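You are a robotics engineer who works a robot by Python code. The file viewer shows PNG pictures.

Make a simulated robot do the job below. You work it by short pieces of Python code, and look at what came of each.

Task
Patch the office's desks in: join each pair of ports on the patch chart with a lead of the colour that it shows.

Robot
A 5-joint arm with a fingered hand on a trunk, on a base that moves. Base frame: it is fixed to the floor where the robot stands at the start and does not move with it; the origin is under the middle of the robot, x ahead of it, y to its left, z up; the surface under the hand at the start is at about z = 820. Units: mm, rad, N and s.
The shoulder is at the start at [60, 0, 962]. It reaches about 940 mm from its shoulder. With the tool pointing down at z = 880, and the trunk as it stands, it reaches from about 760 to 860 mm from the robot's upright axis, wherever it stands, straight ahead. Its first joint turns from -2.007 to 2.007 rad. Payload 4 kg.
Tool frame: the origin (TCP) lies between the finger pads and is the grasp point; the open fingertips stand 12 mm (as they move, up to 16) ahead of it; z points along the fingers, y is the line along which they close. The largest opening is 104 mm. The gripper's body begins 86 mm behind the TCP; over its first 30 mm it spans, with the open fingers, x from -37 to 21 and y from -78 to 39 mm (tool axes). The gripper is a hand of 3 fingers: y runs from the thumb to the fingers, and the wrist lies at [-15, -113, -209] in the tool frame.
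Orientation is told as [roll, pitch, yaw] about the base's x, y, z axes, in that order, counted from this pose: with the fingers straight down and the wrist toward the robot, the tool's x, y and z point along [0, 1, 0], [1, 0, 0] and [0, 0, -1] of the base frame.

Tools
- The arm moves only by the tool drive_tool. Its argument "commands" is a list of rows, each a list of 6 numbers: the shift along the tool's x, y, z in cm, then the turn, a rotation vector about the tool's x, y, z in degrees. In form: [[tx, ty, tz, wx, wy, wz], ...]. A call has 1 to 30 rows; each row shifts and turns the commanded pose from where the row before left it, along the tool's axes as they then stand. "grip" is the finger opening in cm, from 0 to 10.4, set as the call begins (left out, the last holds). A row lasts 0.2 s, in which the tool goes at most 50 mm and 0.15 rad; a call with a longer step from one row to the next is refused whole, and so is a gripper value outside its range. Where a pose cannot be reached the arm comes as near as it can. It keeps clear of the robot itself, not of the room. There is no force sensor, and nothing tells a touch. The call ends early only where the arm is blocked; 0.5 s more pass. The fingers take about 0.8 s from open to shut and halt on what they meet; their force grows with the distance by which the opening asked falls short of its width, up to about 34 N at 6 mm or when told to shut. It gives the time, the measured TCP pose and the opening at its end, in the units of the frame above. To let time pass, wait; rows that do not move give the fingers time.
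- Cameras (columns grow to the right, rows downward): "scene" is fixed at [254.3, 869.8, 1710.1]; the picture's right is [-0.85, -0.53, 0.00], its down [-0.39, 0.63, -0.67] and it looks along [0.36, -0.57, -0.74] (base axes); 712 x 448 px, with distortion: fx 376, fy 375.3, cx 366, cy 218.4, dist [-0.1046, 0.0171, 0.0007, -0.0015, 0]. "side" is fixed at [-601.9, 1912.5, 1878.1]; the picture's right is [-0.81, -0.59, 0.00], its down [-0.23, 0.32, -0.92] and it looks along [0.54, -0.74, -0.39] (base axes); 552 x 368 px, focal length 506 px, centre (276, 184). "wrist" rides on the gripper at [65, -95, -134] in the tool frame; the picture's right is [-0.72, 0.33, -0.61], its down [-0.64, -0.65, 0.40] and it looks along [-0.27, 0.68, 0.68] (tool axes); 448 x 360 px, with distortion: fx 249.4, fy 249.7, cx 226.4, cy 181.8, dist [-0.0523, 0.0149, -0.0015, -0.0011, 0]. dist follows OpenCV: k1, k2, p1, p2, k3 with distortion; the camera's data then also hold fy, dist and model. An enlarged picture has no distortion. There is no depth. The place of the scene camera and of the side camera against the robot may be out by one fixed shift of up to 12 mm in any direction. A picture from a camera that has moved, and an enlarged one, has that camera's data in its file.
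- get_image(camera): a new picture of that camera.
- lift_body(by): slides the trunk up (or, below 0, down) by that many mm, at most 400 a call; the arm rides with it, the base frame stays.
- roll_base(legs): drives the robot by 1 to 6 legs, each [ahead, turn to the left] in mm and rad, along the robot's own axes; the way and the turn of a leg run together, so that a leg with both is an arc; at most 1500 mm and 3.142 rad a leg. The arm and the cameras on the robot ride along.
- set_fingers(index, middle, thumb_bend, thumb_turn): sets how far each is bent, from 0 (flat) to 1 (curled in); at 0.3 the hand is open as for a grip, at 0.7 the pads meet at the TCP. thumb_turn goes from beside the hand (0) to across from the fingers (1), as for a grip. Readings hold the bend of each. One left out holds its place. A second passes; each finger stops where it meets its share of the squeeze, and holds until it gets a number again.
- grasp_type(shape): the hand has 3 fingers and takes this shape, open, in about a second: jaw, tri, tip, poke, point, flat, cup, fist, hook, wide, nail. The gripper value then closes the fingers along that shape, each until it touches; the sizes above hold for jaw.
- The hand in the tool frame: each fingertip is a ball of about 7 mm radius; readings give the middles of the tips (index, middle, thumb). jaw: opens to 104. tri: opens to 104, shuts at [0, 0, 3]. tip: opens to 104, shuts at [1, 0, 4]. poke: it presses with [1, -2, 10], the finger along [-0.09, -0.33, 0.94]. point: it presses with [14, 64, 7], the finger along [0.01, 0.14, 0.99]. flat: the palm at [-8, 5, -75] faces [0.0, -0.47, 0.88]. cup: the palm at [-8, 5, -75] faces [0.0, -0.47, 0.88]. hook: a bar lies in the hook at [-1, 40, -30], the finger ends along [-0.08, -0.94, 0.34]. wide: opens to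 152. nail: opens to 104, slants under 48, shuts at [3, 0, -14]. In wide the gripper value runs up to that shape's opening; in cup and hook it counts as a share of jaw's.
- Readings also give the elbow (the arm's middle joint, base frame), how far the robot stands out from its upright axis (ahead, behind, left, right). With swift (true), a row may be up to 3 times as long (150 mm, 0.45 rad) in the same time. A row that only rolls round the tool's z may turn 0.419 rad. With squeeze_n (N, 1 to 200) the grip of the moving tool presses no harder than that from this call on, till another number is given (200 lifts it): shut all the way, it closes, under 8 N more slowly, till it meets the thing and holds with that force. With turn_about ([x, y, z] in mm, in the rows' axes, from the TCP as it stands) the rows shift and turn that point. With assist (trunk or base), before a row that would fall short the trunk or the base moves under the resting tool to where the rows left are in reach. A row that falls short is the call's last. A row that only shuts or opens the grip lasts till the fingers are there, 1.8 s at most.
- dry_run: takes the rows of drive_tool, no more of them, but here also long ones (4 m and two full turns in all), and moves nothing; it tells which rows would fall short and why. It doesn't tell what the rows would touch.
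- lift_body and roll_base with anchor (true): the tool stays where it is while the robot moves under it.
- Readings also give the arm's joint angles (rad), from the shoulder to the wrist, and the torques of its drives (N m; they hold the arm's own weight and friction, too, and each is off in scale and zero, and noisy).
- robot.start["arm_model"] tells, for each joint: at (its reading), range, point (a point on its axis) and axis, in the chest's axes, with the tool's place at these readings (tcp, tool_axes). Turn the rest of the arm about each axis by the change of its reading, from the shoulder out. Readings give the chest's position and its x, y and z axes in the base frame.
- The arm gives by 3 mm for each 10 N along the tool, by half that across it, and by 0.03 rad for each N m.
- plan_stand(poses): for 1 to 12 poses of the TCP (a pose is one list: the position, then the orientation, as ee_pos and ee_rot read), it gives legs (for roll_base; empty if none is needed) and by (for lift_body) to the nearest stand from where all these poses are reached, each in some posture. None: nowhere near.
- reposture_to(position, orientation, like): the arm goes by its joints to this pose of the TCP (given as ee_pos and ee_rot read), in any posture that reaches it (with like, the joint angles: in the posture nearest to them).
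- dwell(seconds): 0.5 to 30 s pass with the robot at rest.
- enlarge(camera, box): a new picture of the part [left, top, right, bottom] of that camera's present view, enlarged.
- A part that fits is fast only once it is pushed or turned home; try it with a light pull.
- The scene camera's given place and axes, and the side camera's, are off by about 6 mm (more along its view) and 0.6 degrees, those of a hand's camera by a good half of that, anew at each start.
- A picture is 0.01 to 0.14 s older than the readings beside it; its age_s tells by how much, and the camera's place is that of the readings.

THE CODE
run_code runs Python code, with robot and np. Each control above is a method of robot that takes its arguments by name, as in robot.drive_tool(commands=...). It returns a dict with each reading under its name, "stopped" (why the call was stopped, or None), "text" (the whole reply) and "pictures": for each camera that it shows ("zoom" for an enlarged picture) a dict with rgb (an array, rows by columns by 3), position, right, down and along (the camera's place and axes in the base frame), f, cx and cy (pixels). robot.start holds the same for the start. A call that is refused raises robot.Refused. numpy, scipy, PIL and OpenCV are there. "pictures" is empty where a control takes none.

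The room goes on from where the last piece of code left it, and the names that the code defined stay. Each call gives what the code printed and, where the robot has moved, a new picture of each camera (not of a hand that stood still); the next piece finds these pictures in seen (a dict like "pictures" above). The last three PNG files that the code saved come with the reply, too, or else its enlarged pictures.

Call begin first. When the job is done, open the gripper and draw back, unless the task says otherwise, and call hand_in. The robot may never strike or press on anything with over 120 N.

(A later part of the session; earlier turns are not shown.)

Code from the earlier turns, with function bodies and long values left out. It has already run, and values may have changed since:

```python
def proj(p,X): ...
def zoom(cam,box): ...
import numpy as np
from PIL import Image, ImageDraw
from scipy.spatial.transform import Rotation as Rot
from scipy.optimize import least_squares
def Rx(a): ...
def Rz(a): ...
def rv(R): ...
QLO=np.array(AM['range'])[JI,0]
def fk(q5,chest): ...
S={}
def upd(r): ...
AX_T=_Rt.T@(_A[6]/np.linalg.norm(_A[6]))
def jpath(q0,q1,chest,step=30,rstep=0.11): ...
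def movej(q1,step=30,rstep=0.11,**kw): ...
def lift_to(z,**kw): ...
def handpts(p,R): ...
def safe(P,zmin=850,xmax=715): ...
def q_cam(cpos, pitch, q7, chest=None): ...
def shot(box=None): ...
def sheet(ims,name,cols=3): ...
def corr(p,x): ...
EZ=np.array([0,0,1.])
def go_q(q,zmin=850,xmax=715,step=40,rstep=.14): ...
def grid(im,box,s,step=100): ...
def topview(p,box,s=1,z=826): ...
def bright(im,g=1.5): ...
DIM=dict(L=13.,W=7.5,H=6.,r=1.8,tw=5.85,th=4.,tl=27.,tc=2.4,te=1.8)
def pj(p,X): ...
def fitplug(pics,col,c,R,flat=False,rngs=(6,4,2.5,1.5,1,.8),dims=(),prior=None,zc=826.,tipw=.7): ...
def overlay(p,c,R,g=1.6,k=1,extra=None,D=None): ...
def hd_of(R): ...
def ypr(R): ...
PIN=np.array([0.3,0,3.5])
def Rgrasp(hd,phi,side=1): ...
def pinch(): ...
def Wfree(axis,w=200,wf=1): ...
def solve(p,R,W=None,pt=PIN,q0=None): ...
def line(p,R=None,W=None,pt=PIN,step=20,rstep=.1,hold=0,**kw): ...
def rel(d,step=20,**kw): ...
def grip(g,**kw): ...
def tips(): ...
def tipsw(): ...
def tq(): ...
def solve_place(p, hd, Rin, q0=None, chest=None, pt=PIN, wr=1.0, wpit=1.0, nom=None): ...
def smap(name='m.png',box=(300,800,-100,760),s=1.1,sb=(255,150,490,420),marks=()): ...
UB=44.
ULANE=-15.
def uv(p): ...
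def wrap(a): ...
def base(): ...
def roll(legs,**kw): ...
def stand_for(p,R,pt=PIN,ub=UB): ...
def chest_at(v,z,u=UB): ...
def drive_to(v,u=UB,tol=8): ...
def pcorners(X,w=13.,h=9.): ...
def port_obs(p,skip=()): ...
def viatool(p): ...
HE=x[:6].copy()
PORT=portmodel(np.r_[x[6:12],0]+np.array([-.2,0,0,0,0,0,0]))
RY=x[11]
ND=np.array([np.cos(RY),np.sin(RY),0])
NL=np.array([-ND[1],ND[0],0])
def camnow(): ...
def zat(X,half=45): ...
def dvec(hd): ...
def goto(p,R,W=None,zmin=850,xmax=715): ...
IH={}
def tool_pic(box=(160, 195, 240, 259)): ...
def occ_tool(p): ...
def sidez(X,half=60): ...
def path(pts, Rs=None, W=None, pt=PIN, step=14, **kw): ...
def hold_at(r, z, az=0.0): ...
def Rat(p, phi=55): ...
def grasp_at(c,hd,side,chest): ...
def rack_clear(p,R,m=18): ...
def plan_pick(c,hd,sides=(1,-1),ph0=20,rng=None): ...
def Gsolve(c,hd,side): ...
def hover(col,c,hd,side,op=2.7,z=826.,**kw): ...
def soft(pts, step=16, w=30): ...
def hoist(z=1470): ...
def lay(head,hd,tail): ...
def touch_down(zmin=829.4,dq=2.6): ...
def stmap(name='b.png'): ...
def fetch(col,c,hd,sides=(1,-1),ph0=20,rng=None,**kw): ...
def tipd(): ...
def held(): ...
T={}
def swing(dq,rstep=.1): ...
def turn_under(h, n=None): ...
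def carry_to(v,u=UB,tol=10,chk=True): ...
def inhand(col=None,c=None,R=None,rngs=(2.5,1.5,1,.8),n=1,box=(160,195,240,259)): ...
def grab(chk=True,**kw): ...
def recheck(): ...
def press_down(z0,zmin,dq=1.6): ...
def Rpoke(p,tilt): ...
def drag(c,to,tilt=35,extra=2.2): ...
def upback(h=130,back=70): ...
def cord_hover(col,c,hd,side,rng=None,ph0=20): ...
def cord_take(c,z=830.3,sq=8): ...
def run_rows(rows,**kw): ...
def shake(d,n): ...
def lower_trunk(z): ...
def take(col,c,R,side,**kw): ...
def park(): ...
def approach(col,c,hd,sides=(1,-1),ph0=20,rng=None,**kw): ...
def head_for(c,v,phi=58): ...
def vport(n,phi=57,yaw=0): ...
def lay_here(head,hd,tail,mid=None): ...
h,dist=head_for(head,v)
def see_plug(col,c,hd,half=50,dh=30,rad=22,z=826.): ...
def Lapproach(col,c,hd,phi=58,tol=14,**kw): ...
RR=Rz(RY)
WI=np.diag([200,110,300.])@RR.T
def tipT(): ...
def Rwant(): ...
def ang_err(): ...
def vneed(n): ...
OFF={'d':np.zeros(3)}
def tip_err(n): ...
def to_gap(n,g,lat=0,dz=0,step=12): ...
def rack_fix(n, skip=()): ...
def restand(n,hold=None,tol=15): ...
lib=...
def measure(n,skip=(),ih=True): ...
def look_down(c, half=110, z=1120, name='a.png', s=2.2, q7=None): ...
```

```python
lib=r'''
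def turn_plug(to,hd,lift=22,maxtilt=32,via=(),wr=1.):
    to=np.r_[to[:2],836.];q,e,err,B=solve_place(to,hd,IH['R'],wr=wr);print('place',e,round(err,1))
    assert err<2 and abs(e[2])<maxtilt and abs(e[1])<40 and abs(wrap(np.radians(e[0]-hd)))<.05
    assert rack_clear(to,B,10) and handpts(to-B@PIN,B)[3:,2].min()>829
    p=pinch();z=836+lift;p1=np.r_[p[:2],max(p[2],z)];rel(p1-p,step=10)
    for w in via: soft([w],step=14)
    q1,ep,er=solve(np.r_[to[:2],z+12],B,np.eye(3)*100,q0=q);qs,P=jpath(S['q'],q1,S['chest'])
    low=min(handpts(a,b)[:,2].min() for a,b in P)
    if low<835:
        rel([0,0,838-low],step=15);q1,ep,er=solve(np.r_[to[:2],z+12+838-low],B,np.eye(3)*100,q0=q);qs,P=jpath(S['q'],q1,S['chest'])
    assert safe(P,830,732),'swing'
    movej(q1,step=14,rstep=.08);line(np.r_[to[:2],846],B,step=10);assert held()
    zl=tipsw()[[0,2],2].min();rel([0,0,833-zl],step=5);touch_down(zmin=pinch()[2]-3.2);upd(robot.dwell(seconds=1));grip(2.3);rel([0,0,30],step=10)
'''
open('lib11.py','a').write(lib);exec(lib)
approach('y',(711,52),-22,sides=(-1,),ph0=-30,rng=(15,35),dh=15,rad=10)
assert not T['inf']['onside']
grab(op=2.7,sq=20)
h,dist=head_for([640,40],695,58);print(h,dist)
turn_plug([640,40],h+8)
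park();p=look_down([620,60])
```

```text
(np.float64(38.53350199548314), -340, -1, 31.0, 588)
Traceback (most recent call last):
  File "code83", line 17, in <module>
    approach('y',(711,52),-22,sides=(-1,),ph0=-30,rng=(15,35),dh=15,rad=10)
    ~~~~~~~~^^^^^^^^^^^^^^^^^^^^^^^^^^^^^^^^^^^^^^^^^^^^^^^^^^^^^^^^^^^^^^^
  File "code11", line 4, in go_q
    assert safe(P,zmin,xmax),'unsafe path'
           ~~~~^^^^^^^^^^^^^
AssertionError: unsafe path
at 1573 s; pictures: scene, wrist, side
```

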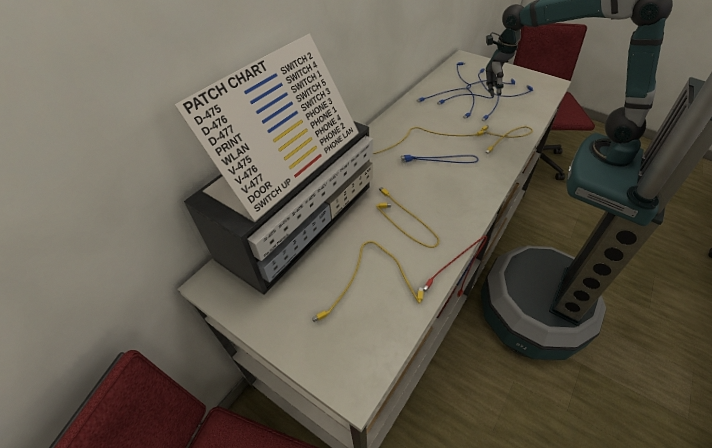

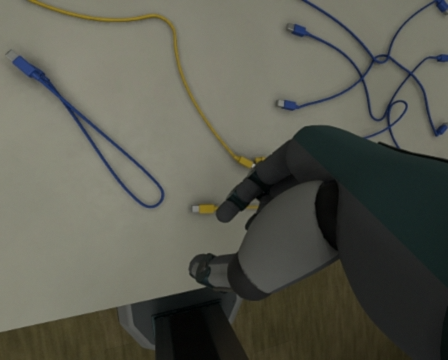

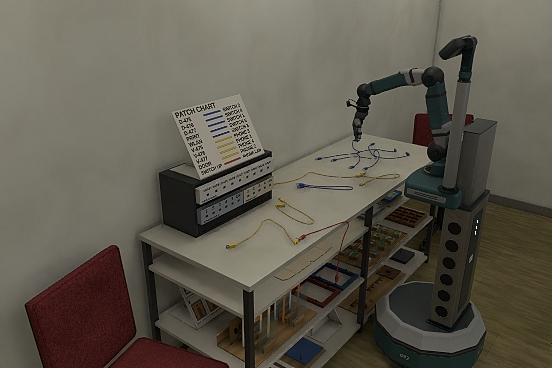

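```python
z=smap('a.png',box=(300,520,-60,420),s=1.8,sb=(405,215,505,315))
sheet([bright(zoom('side',[285,205,365,295])['rgb'])],'b.png')
```

```text
at 1573 s; pictures: a.png, b.png
```

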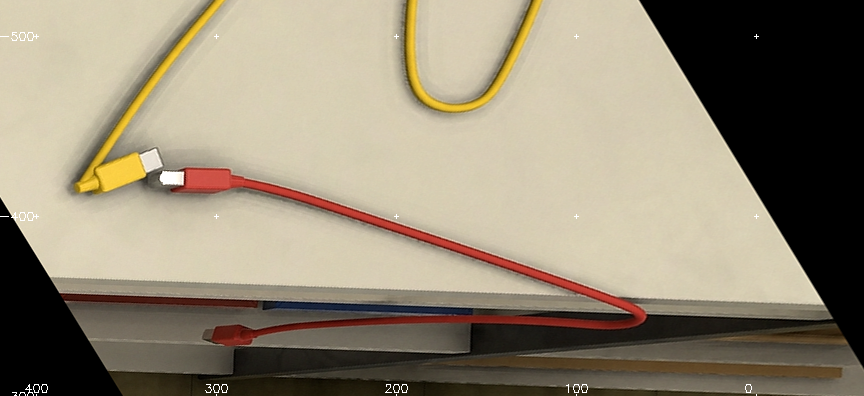

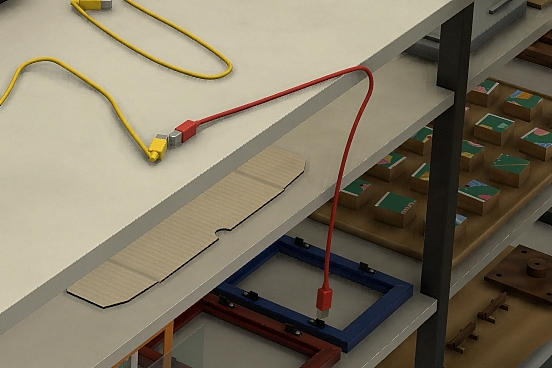

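```python
approach('r',(420,305),88,sides=(1,),ph0=20,dh=15,rad=10)
grab(op=2.7,sq=20,zlow=829.6)
soft([[450,280,900],[500,230,1050],[530,200,1250]],step=14);hoist(1470);print(recheck())
```

```text
None
Traceback (most recent call last):
  File "code85", line 1, in <module>
    approach('r',(420,305),88,sides=(1,),ph0=20,dh=15,rad=10)
    ~~~~~~~~^^^^^^^^^^^^^^^^^^^^^^^^^^^^^^^^^^^^^^^^^^^^^^^^^
TypeError: 'NoneType' object is not subscriptable
at 1573 s; pictures: none, as the robot has not moved
```

```python
lib=r'''
def plan_pick(c,hd,sides=(1,-1),ph0=20,rng=None):
    out=[];u0,v0,_=base()
    for side in sides:
        lo,hi=rng or ((-25,58) if side==1 else (-50,35))
        for u,v in [(u0,v0)]+[(u,v) for u in (UB,-60,-170) for v in np.arange(-900,1090,30.)]:
            if abs(v-c[1])>900: continue
            e,ph,dist,dz=grasp_at(c,hd,side,chest_at(v,1060,u))
            if e<.012 and lo<=ph<=hi and 345<dist<655 and rack_clear(c,Rgrasp(hd,ph,side)):
                out.append((round(abs(ph-ph0*side)+abs(v-v0)*.02+(12 if v!=v0 else 0)+(side<0)*5+(UB-u)*.03),round(float(v)),side,float(ph),round(dist),float(u)))
    return sorted(out)[0] if out else None
def hover(col,c,hd,side,op=2.7,z=826.,**kw):
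    c=np.array([c[0],c[1],z]);B,ph,ye=Gsolve(c,hd,side);W=Wfree(B[:,1],100,20);assert -58<ph<70,ph
    h=c-side*dvec(hd)*48+EZ*32
    if not rack_clear(h,B,22): h=c-ND*38+EZ*32+B[:,1]*14
    assert rack_clear(h,B,14),'rack'
    if abs(S['r']['opening']-op*10)>3: grip(op)
    if np.linalg.norm(pinch()-h)>90:
        a=B@AX_T;a[2]=0;p=h-a*60+EZ*120;goto(p-ND*max(0,p@ND-660),B,W,xmax=730)
    line(h,B,W,step=22)
    c,R,inf,im=see_plug(col,c,hd,z=z,**kw);hd=hd_of(R)
    B,ph,ye=Gsolve(c,hd,side);print('plug',c,ypr(R),inf,'phi',ph,'yawerr',ye)
    return c,R,inf,im,ph
def approach(col,c,hd,sides=(1,-1),ph0=20,rng=None,**kw):
    c=np.array([c[0],c[1],826.]);pl=plan_pick(c,hd,sides,ph0,rng);print(pl)
    if abs(pl[1]-base()[1])>12 or abs(pl[5]-base()[0])>12:
        park();lift_to(1100);drive_to(pl[1],u=pl[5],tol=12)
    c,R,inf,im,ph=hover(col,c,hd,pl[2],**kw);sheet([im],'a.png')
    T.update(col=col,c=c,R=R,inf=inf,im=im,side=pl[2],ph=ph)
def grab(chk=True,**kw):
    assert not chk or (T['inf']['score']>.55 and T['inf']['rms']<.3)
    kw.setdefault('sq',21)
    im2=take(T['col'],T['c'],T['R'],T['side'],**kw);rel([0,0,15],step=6)
    inf,im3=inhand(rngs=(4,2.5,1.5,1,.8));print(inf);T['ih']=inf
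    sheet([T['im'],im2,im3],'a.png');assert held()
def held(): return 18.5<tipd()<29 and abs(tips()[0][2]-tips()[2][2])<9
def inhand(col=None,c=None,R=None,rngs=(2.5,1.5,1,.8),n=1,box=(160,195,240,259)):
    col=col or IH['col'];ps=[tool_pic(box) for _ in range(n)];Tp=tips();mid=(Tp[0]+Tp[2])/2
    for p in ps: p['occ']=occ_tool(p)
    c=IH['c'] if c is None else c;R=IH['R'] if R is None else R
    k=1 if abs(R[1,1])>.7 else 2;o=3-k
    pr=lambda c1,R1:np.array([((c1-mid)@R1[:,k])*.35,R1[1,0]*2,R1[1,o]*3])
    c,R,inf=fitplug(ps,col,c,R,rngs=rngs,prior=pr)
    IH.update(c=c,R=R,col=col);e=Rot.from_matrix(Rgrasp(0,30,IH.get('side',1))@R).as_euler('ZYX',degrees=True)
    inf.update(yaw=round(float(e[0]),1),phi=round(float(30+e[1]),1),roll=round(float(e[2]),1),pinch=np.round(R.T@(mid-c),1).tolist(),tips=tipd())
    return inf,overlay(ps[0],c,R)
def recheck():
    inf,im=inhand(rngs=(5,3,2,1.5,1));print(inf);T['im4']=im
    ok=held() and min(abs(inf['roll']),abs(abs(inf['roll'])-90))<14 and abs(inf['yaw'])<14 and np.abs(inf['pinch']).max()<4.8
    if not ok: Image.fromarray(im).save('c.png')
    return ok
'''
open('lib11.py','a').write(lib);exec(lib)
approach('r',(420,305),88,sides=(1,),ph0=20,dh=15,rad=10)
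grab(op=2.7,sq=20,zlow=829.6)
soft([[450,280,900],[500,230,1050],[530,200,1250]],step=14);hoist(1470);print(recheck())
```

```text
(27, 30, 1, 21.0, 451, -170.0)
plug [418.82 307.84 828.15] [87.9  0.  90.8] {'n': 155, 'of': 155, 'rms': 0.124, 'score': 0.87, 'onside': True, 'q': (0.055, 0.015)} phi 21.8 yawerr -0.0
touch [829.9, 2.8] phi 21.8 tips 21.0
{'n': 65, 'of': 153, 'rms': 0.068, 'yaw': 0.4, 'phi': 20.8, 'roll': 93.7, 'pinch': [-0.1, 1.3, 0.0], 'tips': 21.8}
{'n': 54, 'of': 129, 'rms': 0.122, 'yaw': -3.1, 'phi': 4.2, 'roll': 96.4, 'pinch': [-0.5, 1.1, 0.2], 'tips': 21.8}
True
at 1610 s; pictures: scene, wrist, side, a.png
```

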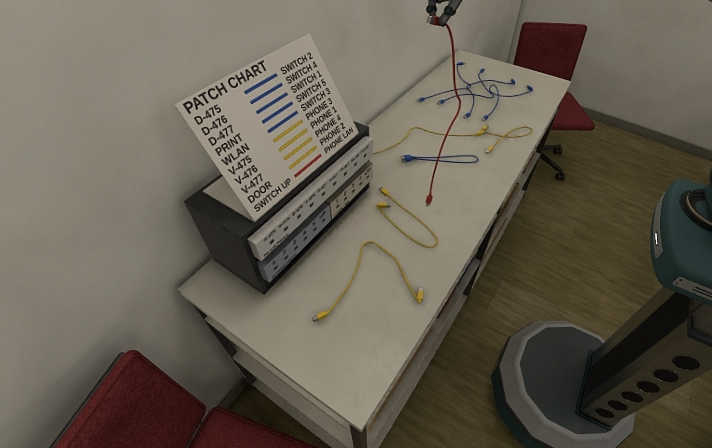

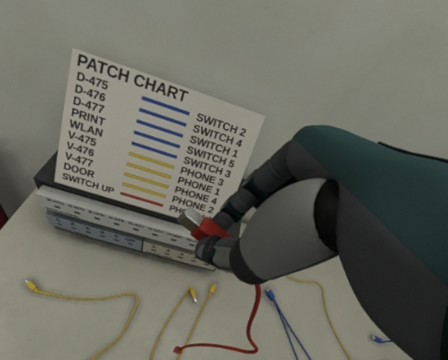

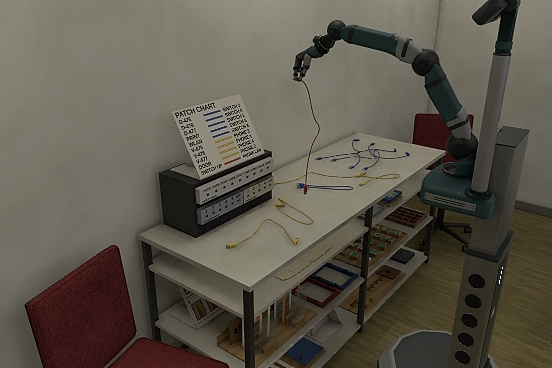

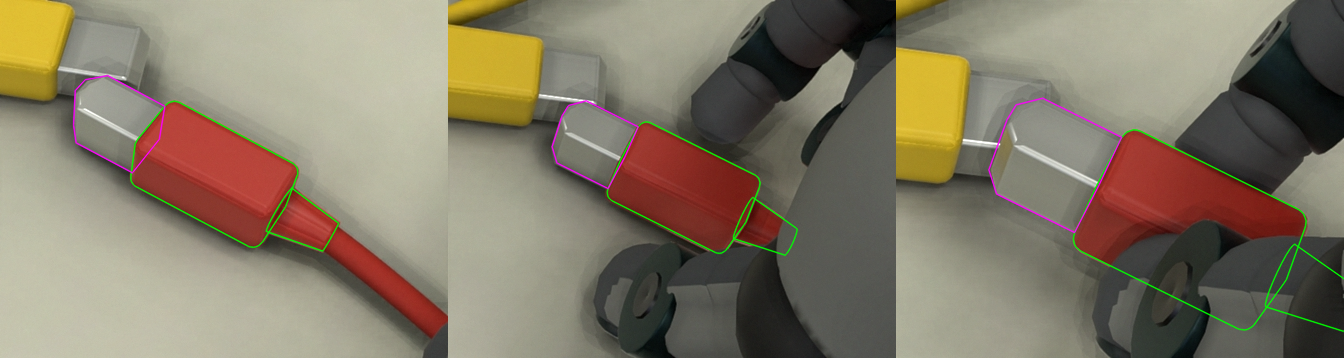

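```python
lib=r'''
def set_down(op=2.4):
    a=tipsw()[[0,2],2].min()-833;b=handpts(S['p'],S['R'])[3:,2].min()-829
    rel([0,0,-min(a,b)],step=5)
    if b>a+3: touch_down(zmin=pinch()[2]-3.2)
    upd(robot.dwell(seconds=.8));grip(op);rel([0,0,30],step=10)
def lay_here(head,hd,tail,mid=None,Rin=None,maxroll=30):
    head=np.r_[head[:2],833.];tail=np.r_[tail[:2],0.];Rin=IH['R'] if Rin is None else Rin
    ch=S['chest'].copy();ch[2]=1130;q,e,err,B=solve_place(head,hd,Rin,chest=ch);print('place',e,round(err,1));assert err<3 and abs(e[2])<maxroll
    sh=ch[:3]+60*dvec(np.degrees(ch[3]));az=lambda p:np.arctan2(p[1]-sh[1],p[0]-sh[0]);Rf=lambda p:Rz(az(p)-az(head))@B
    d=dvec(hd);mid=head-d*200 if mid is None else np.r_[mid[:2],0];P=lambda t,z:np.r_[((1-t)**2*tail+2*t*(1-t)*mid+t*t*head)[:2],z]
    p=P(.02,1450);q1,ep,er=solve(p,Rf(p),np.eye(3)*30,q0=np.r_[-wrap(az(p)-ch[3]),.6,1.2,q[1]+q[2]+q[3]-1.8,q[4]]);assert np.linalg.norm(ep)<3
    qs,PP=jpath(S['q'],q1,S['chest']);assert min(a[2] for a,_ in PP)>1380 and safe(PP),'swing'
    movej(q1,step=18,rstep=.09);upd(robot.dwell(seconds=1.5));assert held()
    pts=[P(.08,1380),P(.2,1290)];path(pts,[Rf(p) for p in pts],np.eye(3)*30);lift_to(1130)
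    pts=[P(.42,1040),P(.65,925),P(.85,875),P(1,860)];path(pts,[Rf(p) for p in pts],np.eye(3)*30);set_down()
def lay(head,hd,tail,Rin=None):
    head=np.r_[head[:2],833.];Rin=IH['R'] if Rin is None else Rin;best=None
    for v in uv(head)[1]+np.arange(-330,230,55.):
        ch=chest_at(v,1130);q,e,err,B=solve_place(head,hd,Rin,chest=ch)
        cost=np.hypot(e[1],e[2]*2)+err*20+abs(wrap(np.radians(e[0]-hd)))*200+max(0,np.hypot(*(tail[:2]-ch[:2]))-780)*.3
        if best is None or cost<best[0]: best=(cost,v,e)
    print('lay stand',round(best[1]),best[2])
    hold_at(570+max(0,ULANE-base()[0]),1470);assert held()
    if base()[0]<ULANE-20: roll([[ULANE-base()[0],0]]);hold_at(570,1470)
    carry_to(best[1],tol=30);lay_here(head,hd,tail,Rin=Rin)
'''
open('lib11.py','a').write(lib);exec(lib)
for sg in (1,-1):
    Rin=Rgrasp(0,5).T@Rx(sg*np.radians(48));q,e,err,B=solve_place(np.array([690,-390,833.]),70,Rin,chest=chest_at(-400,1130));print(sg,e,err,(B@AX_T).round(2),B[:,1].round(2))
```

```text
1 [ 70.5 -23.9  26. ] 1.2278354315914672 [ 0.9  -0.03 -0.44] [ 0.82 -0.45  0.34]
-1 [70.   6.9 -2.4] 0.028382338716474886 [-0.15  0.   -0.99] [ 0.63 -0.32 -0.71]
at 1610 s; pictures: none, as the robot has not moved
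```

```python
lay(np.array([690,-400.]),72,np.array([690,-890.]),Rin=Rgrasp(0,5).T@Rx(-np.radians(48)))
park();stmap()
```

```text
lay stand -481 [72.   7.3 -3.2]
place [72.   7.3 -3.2] 0.0
Traceback (most recent call last):
  File "code88", line 1, in <module>
    lay(np.array([690,-400.]),72,np.array([690,-890.]),Rin=Rgrasp(0,5).T@Rx(-np.radians(48)))
    ~~~^^^^^^^^^^^^^^^^^^^^^^^^^^^^^^^^^^^^^^^^^^^^^^^^^^^^^^^^^^^^^^^^^^^^^^^^^^^^^^^^^^^^^^
RuntimeError: STOP None ['out of reach, approached as far as the arm can: row 6 (row 6: the arm is stretched; short by 4.0 mm and 0.017 rad)']
at 1664 s; pictures: scene, wrist, side
```

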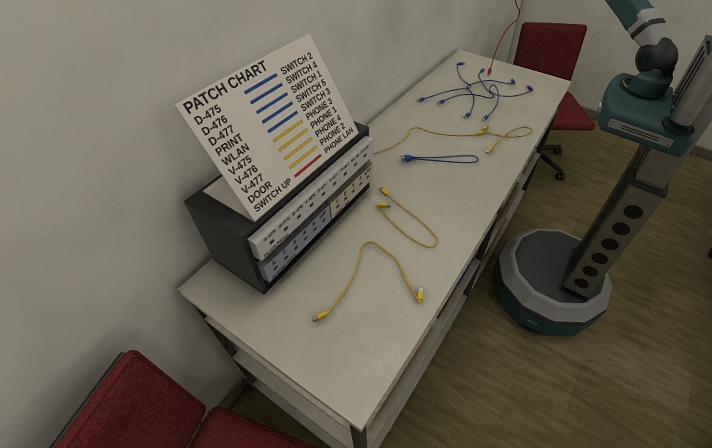

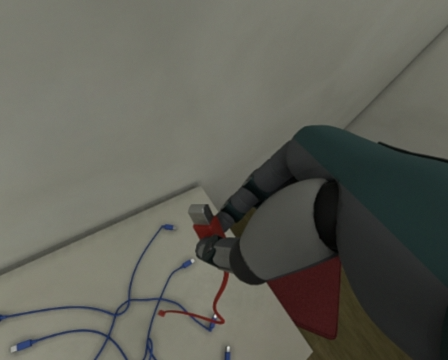

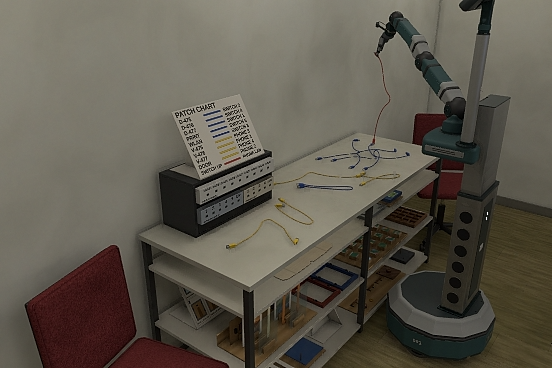

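```python
QLO[2]=.52;QLO[1]=-.25;open('lib11.py','a').write('\nQLO[2]=.52;QLO[1]=-.25\n')
lay_here(np.array([680,-400.]),72,np.array([670,-870.]),Rin=Rgrasp(0,-25).T@Rx(-np.radians(48)))
park();stmap()
```

```text
place [ 72.  -15.6   2. ] 0.3
at 1693 s; pictures: scene, wrist, side, b.png
```

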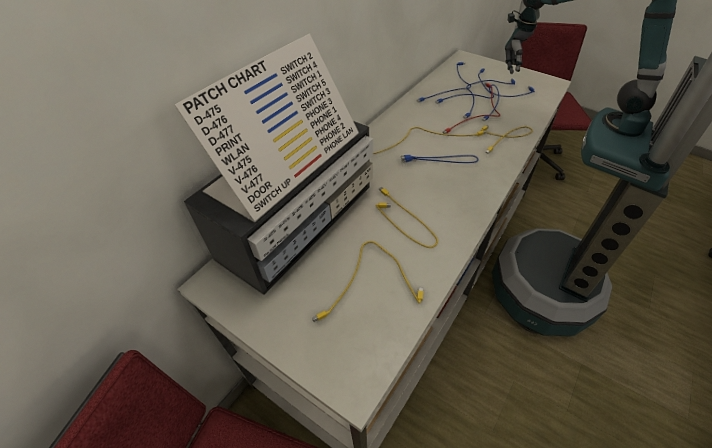

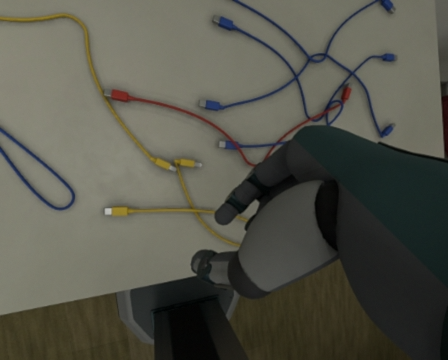

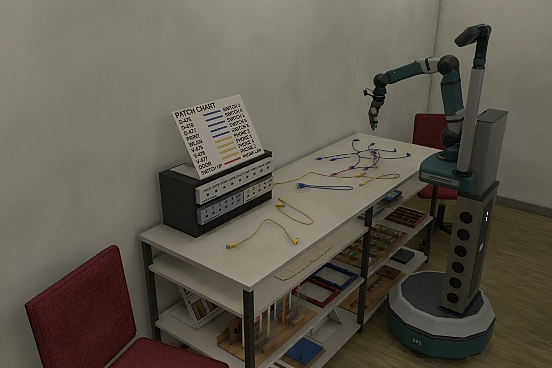

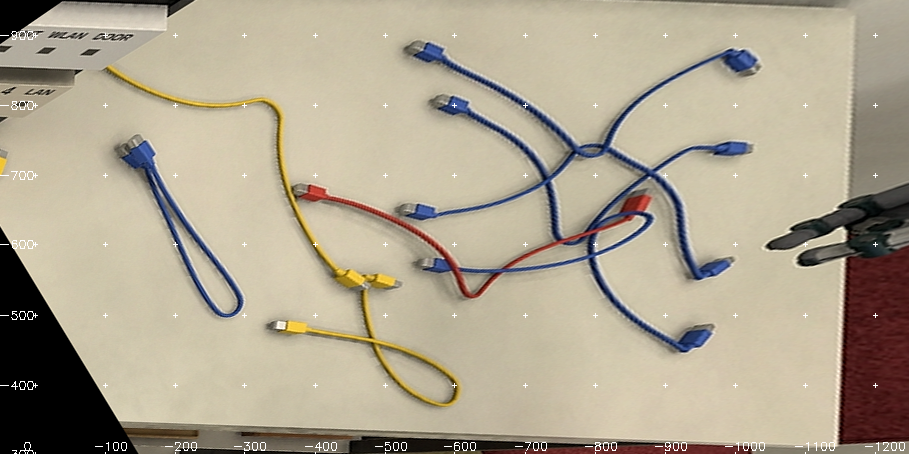

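```python
approach('y',(711,52),-22,sides=(-1,),ph0=-30,rng=(15,35),dh=15,rad=10)
assert not T['inf']['onside']
grab(op=2.7)
soft([[660,40,920],[590,20,1050],[540,-30,1250]],step=14);hoist(1470);assert recheck()
h,dist=head_for([640,110],700,58);print(h)
lay_here(np.array([640,110.]),h+4,np.array([430,-250.]),mid=np.array([470,90.]))
park();z=smap('a.png',box=(350,780,-330,640),s=1.,sb=(300,130,500,350))
```

```text
(22, -330, -1, 32.0, 581, 44.0)
plug [705.81  54.7  826.11] [-22.   0.   0.] {'n': 63, 'of': 126, 'rms': 0.185, 'score': 0.56, 'onside': False, 'q': (0.062, 0.069)} phi 31.1 yawerr 0.0
touch [829.2, -0.1] phi 31.0 tips 23.7
{'n': 22, 'of': 122, 'rms': 0.044, 'yaw': 1.2, 'phi': 28.3, 'roll': -2.5, 'pinch': [-3.0, 0.1, 2.2], 'tips': 23.9}
{'n': 25, 'of': 136, 'rms': 0.039, 'yaw': -1.5, 'phi': 21.9, 'roll': -1.4, 'pinch': [-3.2, 0.1, 2.0], 'tips': 23.7}
-10.4552625453768
place [ -6.6 -10.7 -11.8] 0.3
at 1764 s; pictures: scene, wrist, side, a.png
```

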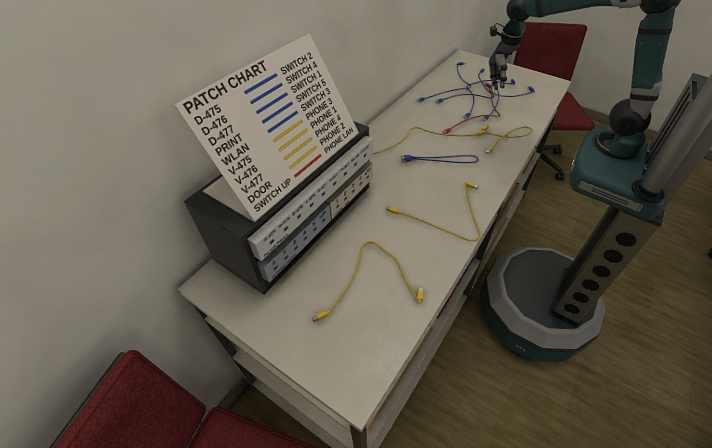

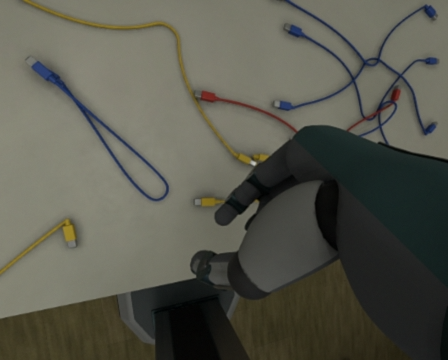

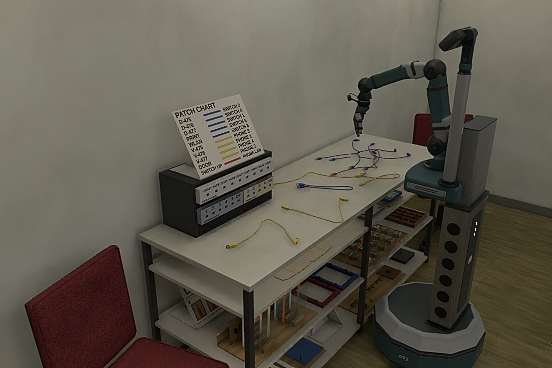

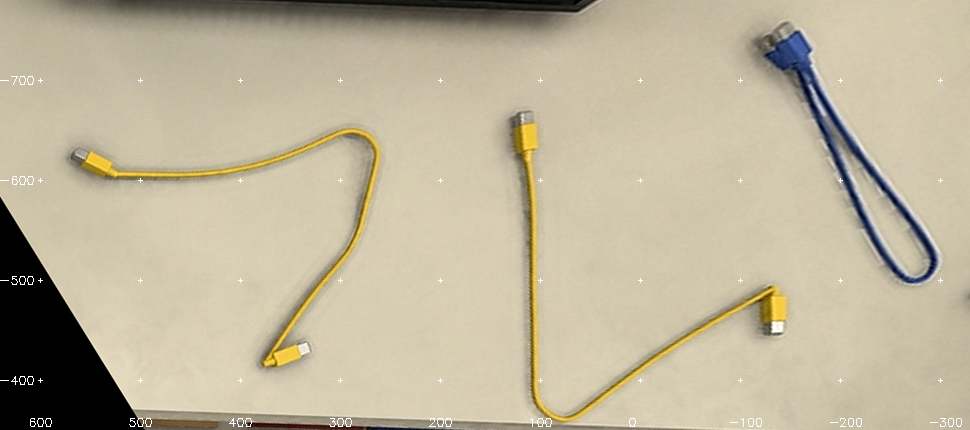

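```python
lib=r'''
def _after(p,leg):
    # where a point riding on the robot ends up after a leg
    c=S['chest'];h=c[3];o=np.r_[c[:2],0]
    return o+Rz(leg[1])@(p-o)+leg[0]*np.array([np.cos(h),np.sin(h),0])
def _step(leg,H):
    if abs(leg[0])<.5 and abs(leg[1])<.002: return
    p=_after(H,[-leg[0]/2,-leg[1]/2])
    if np.linalg.norm(p-pinch())>25: soft([p],step=32)
    assert held() or not T.get('carry',True),'lost'
    roll([leg])
def _turn(h,H,m=.42):
    for it in range(12):
        d=wrap(h-base()[2]);n=int(np.ceil(abs(d)/m))
        if abs(d)<.012: return
        _step([0,d/n],H)
def _go(d,H,m=190):
    n=int(np.ceil(abs(d)/m))
    for k in range(n): _step([d/n,0],H)
def tether_to(v,H,u=UB):
    H=np.array(H,float);Hv=uv(H)[1];b=base()
    if abs(v-b[1])>140:
        _go(ULANE-b[0],H) if b[0]>ULANE+4 else None
        sw=Hv-20
        stops=[v] if (b[1]-sw)*(v-sw)>0 or abs(b[1]-sw)<110 or abs(v-sw)<110 else [sw,v]
        for s in stops:
            b=base();mid=(b[1]+s)/2;h=-np.pi/2 if mid>sw else np.pi/2;dv=s-b[1]
            h-=np.clip((ULANE-b[0])/dv,-.25,.25)
            if abs(wrap(h-b[2]))>2: _turn(0,H)
            _turn(h,H);_go((s-base()[1])/np.sin(base()[2]),H)
        _turn(0,H)
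    elif abs(v-b[1])>6:
        h=-np.sign(v-b[1])*min(.7,max(.14,abs(v-b[1])/110));_turn(h,H);b=base();_go((v-b[1])/np.sin(b[2]),H);_turn(0,H)
    b=base()
    if u-b[0]>30:
        h=float(np.clip(np.arctan2(v-b[1],u-b[0]),-.2,.2))
        if abs(h)>.04: _turn(h,H)
        _go(u-b[0]-2,H);_turn(0,H)
    elif abs(u-b[0])>4: _go(u-b[0],H)
    return base()
def restand(n,H=None,tol=20,bias=0):
    v=vneed(n)[0]+bias
    if abs(v-base()[1])<=tol and abs(base()[0]-UB)<12: return
    if H is None: H=PORT[n]-ND*215+NL*40;H[2]=max(945,H[2]-40)
    p=pinch();soft([np.r_[(p-ND*max(0,p@ND-670))[:2],max(p[2],880)],H],step=20)
    print('stand',round(v),tether_to(v,H))
'''
open('lib11.py','a').write(lib);exec(lib)
Lapproach('y',(643,115),5,dh=15,rad=12)
assert not T['inf']['onside']
grab(op=2.7,back=1)
rel([0,0,50],step=12);print(recheck());print(vneed('P4'),base())
restand('P4');print(recheck())
to_gap('P4',50,step=20);measure('P4');print(vneed('P4'))
to_gap('P4',15,step=8);measure('P4');sheet(T['mi'],'b.png')
```

```text
plug [640.41 113.52 826.42] [ 6.1 -0.7  0. ] {'n': 146, 'of': 154, 'rms': 0.179, 'score': 0.89, 'onside': False, 'q': (0.035, 0.061)} phi 54.4 yawerr 0.0
touch [829.3, 2.3] phi 54.2 tips 28.4
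{'n': 77, 'of': 155, 'rms': 0.075, 'yaw': 3.9, 'phi': 51.6, 'roll': 1.4, 'pinch': [1.5, -0.4, 0.9], 'tips': 24.5}
{'n': 76, 'of': 153, 'rms': 0.078, 'yaw': 3.9, 'phi': 50.9, 'roll': 1.7, 'pinch': [1.4, -0.3, 1.0], 'tips': 24.5}
True
(np.float64(789.3208622233512), np.float64(664.0062396959846), np.float64(-47.92961925719884)) [ 43.61 455.69  -0.  ]
stand 789 [ 43.07 788.05  -0.01]
{'n': 75, 'of': 156, 'rms': 0.083, 'yaw': 2.3, 'phi': 42.7, 'roll': 1.4, 'pinch': [0.5, -0.2, 1.8], 'tips': 23.2}
True
P4 tip [-50.43   0.5    3.03] ang [ 0.2 -0.6 -0.6] off [ 0.3  0.2 -0.1] ['P4', 'LAN'] [74, 0.066, 1.6, 42.4, 1.4, [0.7, -0.4, 1.3]]
(np.float64(844.1291730841867), np.float64(718.188414921679), np.float64(-50.2218651603695))
P4 tip [-15.86   1.82  -0.09] ang [ 2.  -3.6  1.8] off [-0.1  0.6 -0.3] ['P4', 'LAN'] [73, 0.077, 2.8, 40.7, 3.3, [0.7, -0.4, 1.3]]
at 1849 s; pictures: scene, wrist, side, a.png, b.png
```

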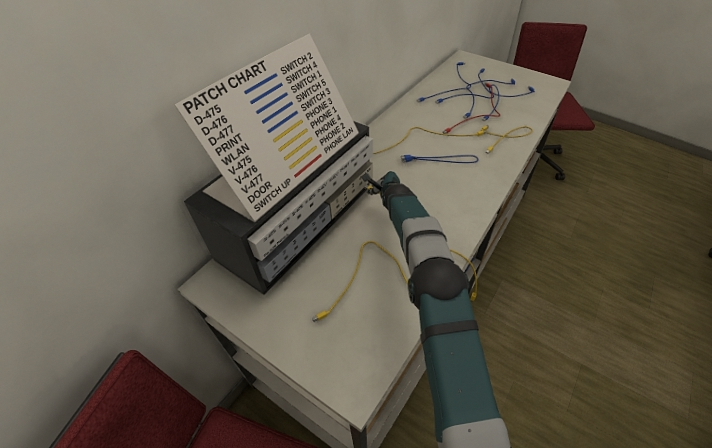

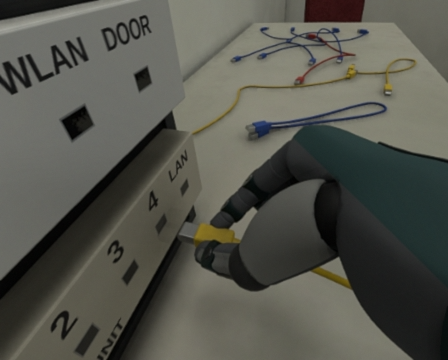

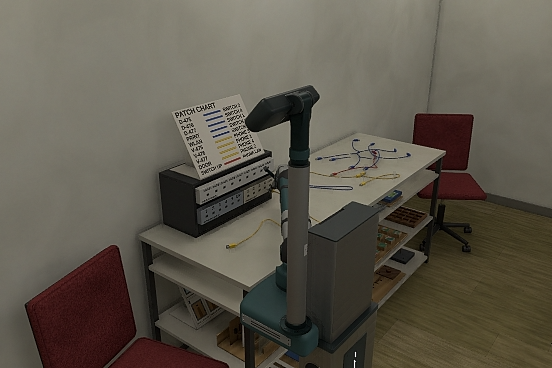

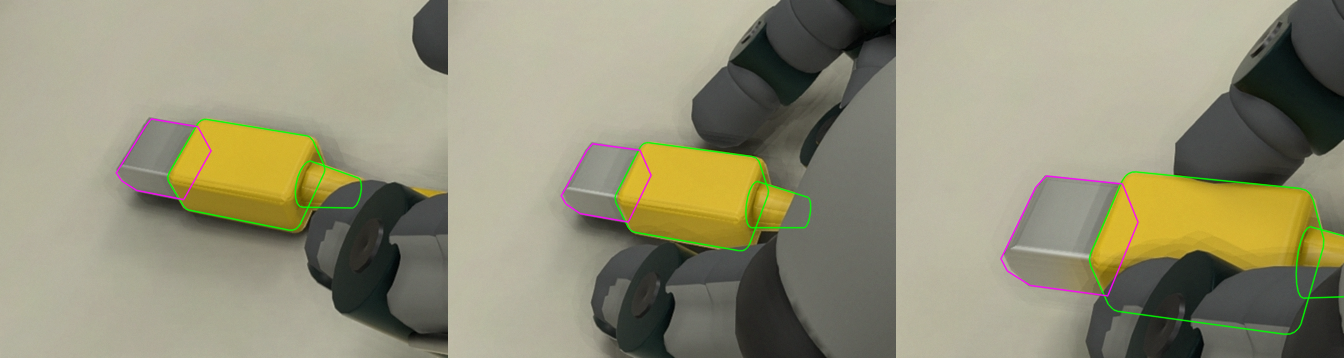

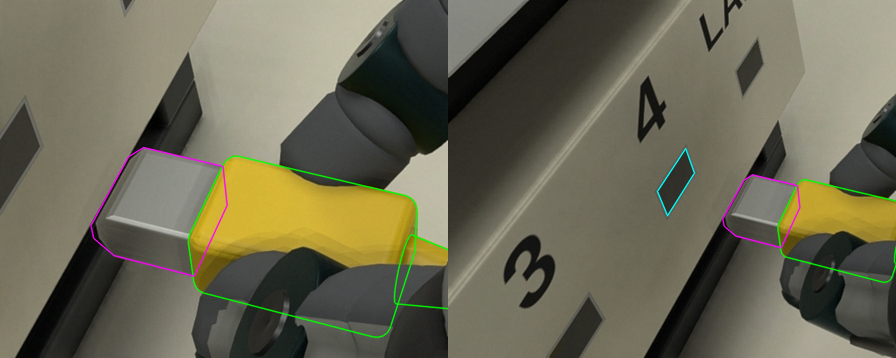

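```python
lib=r'''
def lever1():
    d=pinch()-(S['chest'][:3]+60*dvec(np.degrees(S['chest'][3])));return (d[0]*ND[1]-d[1]*ND[0])/1000
def push(n,total,step=1.5,fmax=14,dz=0.):
    t0=tq()[0];p0=pinch();log=[];k=0;d=0
    while d<total-1e-6:
        s=min(step,total-d);d+=s
        line(pinch()+ND*s+EZ*dz*s/total,S['R'],WI,step=3)
        F=-(tq()[0]-t0)/lever1();m=RR.T@(pinch()-p0);log.append((round(d,1),round(m[0],1),round(F,1)))
        if abs(F)>fmax or not held(): break
    print('push',[tuple(float(x) for x in l) for l in log]);return log
'''
open('lib11.py','a').write(lib);exec(lib)
to_gap('P4',14);measure('P4');to_gap('P4',3,step=4);measure('P4',skip=('P4',));to_gap('P4',2.5);i0=T['mi'][0]
push('P4',9,fmax=9);inf,im=inhand();print(inf,tip_err('P4'));sheet([i0,im,bright(shot([130,180,250,276])['rgb'])],'b.png')
```

```text
P4 tip [-13.54  -0.55  -0.87] ang [-0.4 -2.5  0.2] off [-0.3  0.4 -1.4] ['P4', 'LAN'] [70, 0.082, 1.6, 43.0, 1.1, [0.7, -0.3, 1.5]]
P4 tip [-2.34 -0.12  1.42] ang [ 3.9 -6.4  3. ] off [-0.1 -0.7  0.5] ['LAN'] [76, 0.12, 4.1, 38.7, 4.7, [0.8, -0.6, 1.0]]
push [(1.5, 2.1, -0.4), (3.0, 3.0, 0.9), (4.5, 2.6, 3.1), (6.0, 4.2, 2.7), (7.5, 3.7, 5.0), (9.0, 3.7, 7.1)]
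{'n': 74, 'of': 157, 'rms': 0.106, 'yaw': 5.0, 'phi': 38.8, 'roll': -0.6, 'pinch': [0.9, -0.0, 1.0], 'tips': 22.5} [ 0.37  0.38 -1.04]
at 1857 s; pictures: scene, wrist, side, b.png
```

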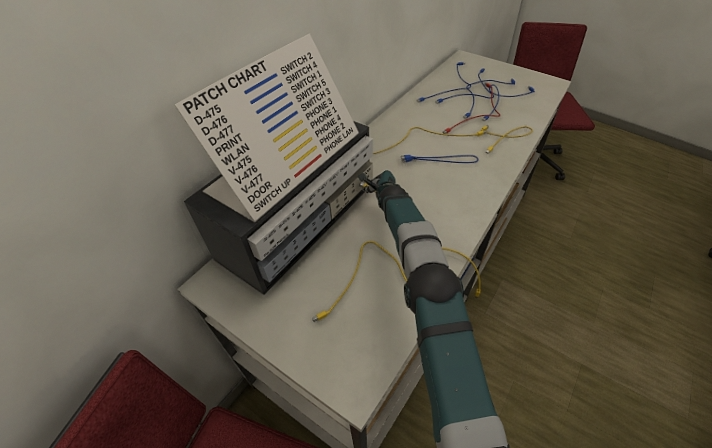

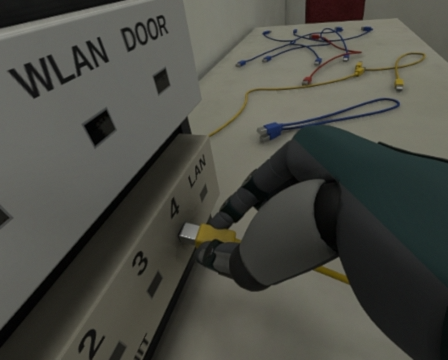

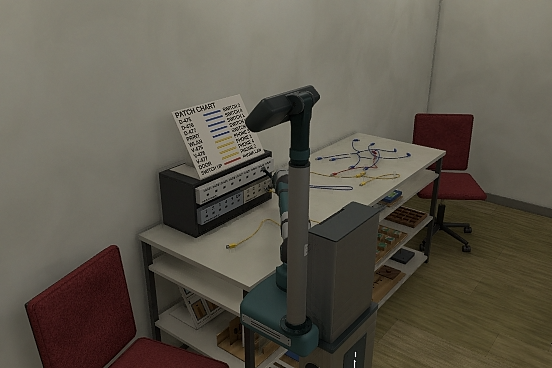

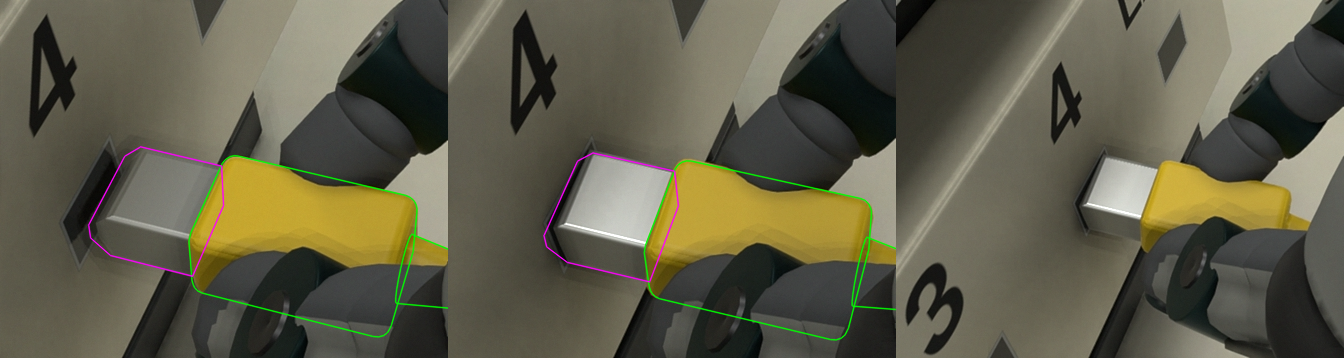

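```python
ims=[bright(shot([165,210,215,250])['rgb'],2)];t0=tq()[0]-7.1*-lever1() if False else None
print(tq(),lever1());p0=pinch()
for k in range(3):
    line(pinch()+EZ*1.2,S['R'],WI);print(np.round(RR.T@(pinch()-p0),1),tq());ims.append(bright(shot([165,210,215,250])['rgb'],2))
sheet(ims,'b.png',2)
```

```text
[ -4.89 -24.03 -10.24  -1.06  -0.02] 0.6178711946881131
[2.  2.6 1.2] [ -4.71 -25.47 -10.59  -1.18  -0.03]
[4.1 2.  2.5] [ -2.99 -26.52 -11.43  -1.4    0.07]
[4.8 0.7 3.1] [ -1.89 -26.35 -11.46  -1.52   0.08]
at 1860 s; pictures: scene, wrist, side, b.png
```

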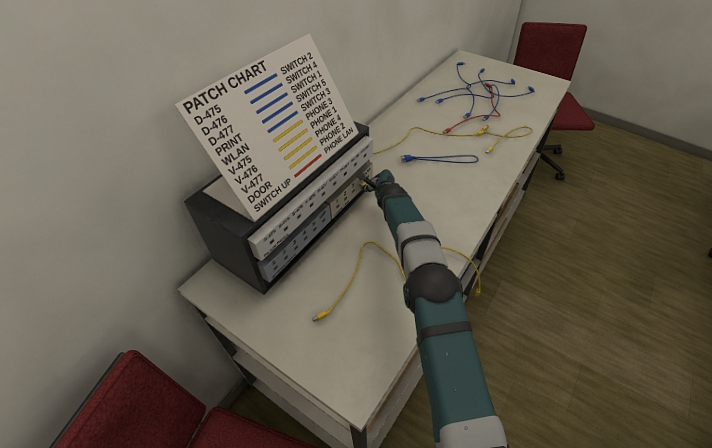

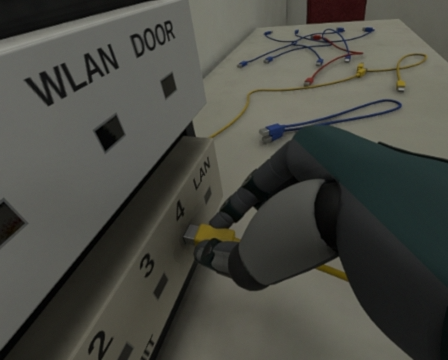

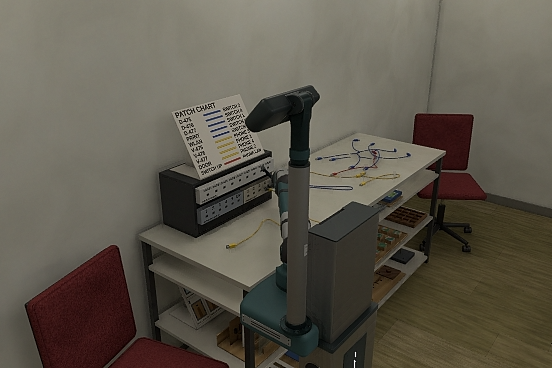

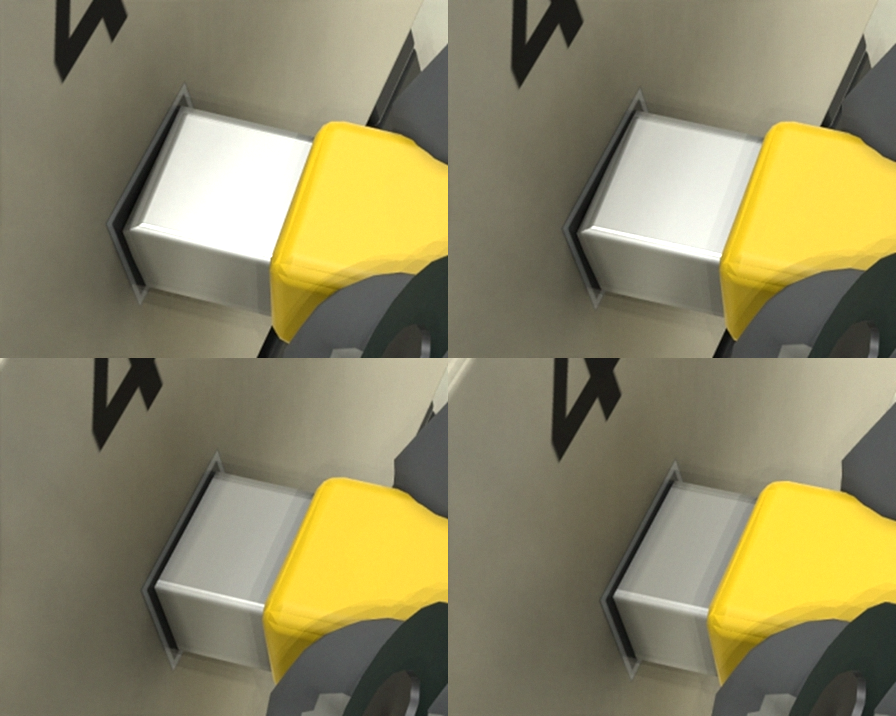

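```python
print(RR.T@(pinch()-PORT['P4']),tq())
push('P4',12,fmax=13);print(RR.T@(pinch()-PORT['P4']),tq(),tips())
sheet([bright(shot([165,205,235,261])['rgb'],2)],'b.png')
```

```text
[-19.04  -2.43  -0.34] [ -1.89 -26.35 -11.46  -1.52   0.08]
push [(1.5, 0.1, 1.4), (3.0, 1.5, 1.5), (4.5, 1.8, 4.1), (6.0, 3.5, 4.9), (7.5, 3.5, 6.1), (9.0, 7.7, 3.5), (10.5, 7.9, 3.7), (12.0, 8.4, 8.0)]
[-10.64  -1.38   1.01] [ -6.85 -25.91 -12.31  -2.05   0.24] [[  1.4   9.9   2.6]
 [ -9.7  -1.7 -59.5]
 [  1.4 -12.9   3.2]]
at 1864 s; pictures: scene, wrist, side, b.png
```

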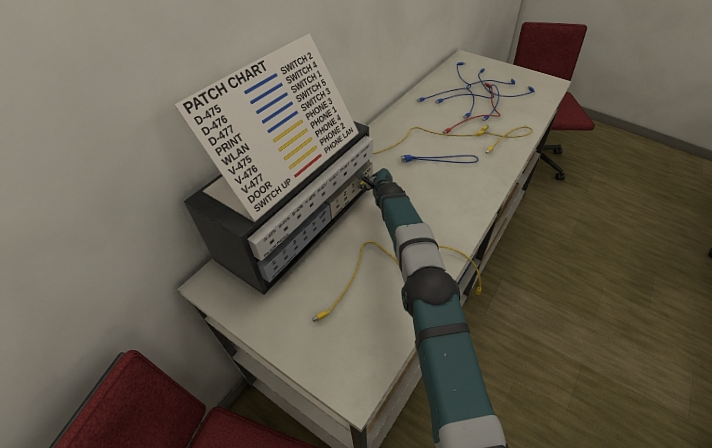

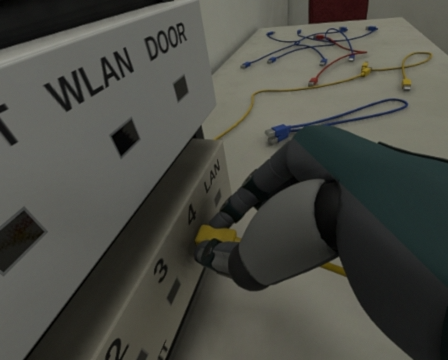

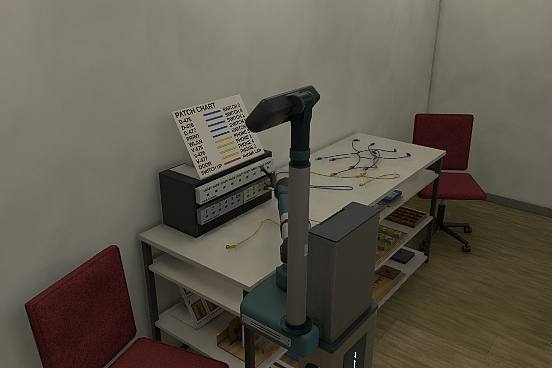

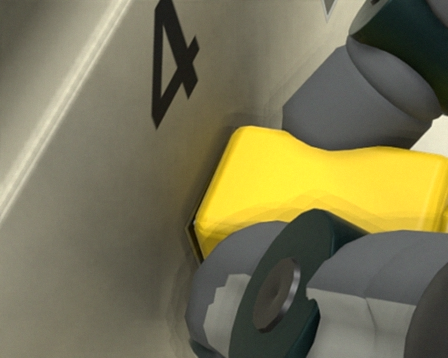

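```python
push('P4',3,fmax=8)
def ref(): return np.round(RR.T@(pinch()-PORT['P4']),1),round(float(-(tq()[0]+.2)/lever1()),1)
print(ref());ims=[bright(shot([165,205,235,261])['rgb'],2)]
for k in range(9):
    line(pinch()-ND*1.5,S['R'],WI);r_=ref();print(r_,end=' ')
    if r_[1]<-3.5: break
ims.append(bright(shot([165,205,235,261])['rgb'],2));sheet(ims,'b.png')
```

```text
push [(1.5, 0.3, -0.4), (3.0, 1.4, 1.0)]
(array([-9.2, -1.4,  1.3]), 11.7)
(array([-9.1, -1.8,  1.6]), 8.9) (array([-9.5, -1.7,  1.6]), 6.3) (array([-9.4, -1.5,  1.7]), 3.0) (array([-9.9, -2.6,  2.2]), 0.2) (array([-10. ,  -2.7,   1. ]), -2.2) (array([-10.2,  -2.7,   0.8]), -3.7)
at 1868 s; pictures: scene, wrist, side, b.png
```

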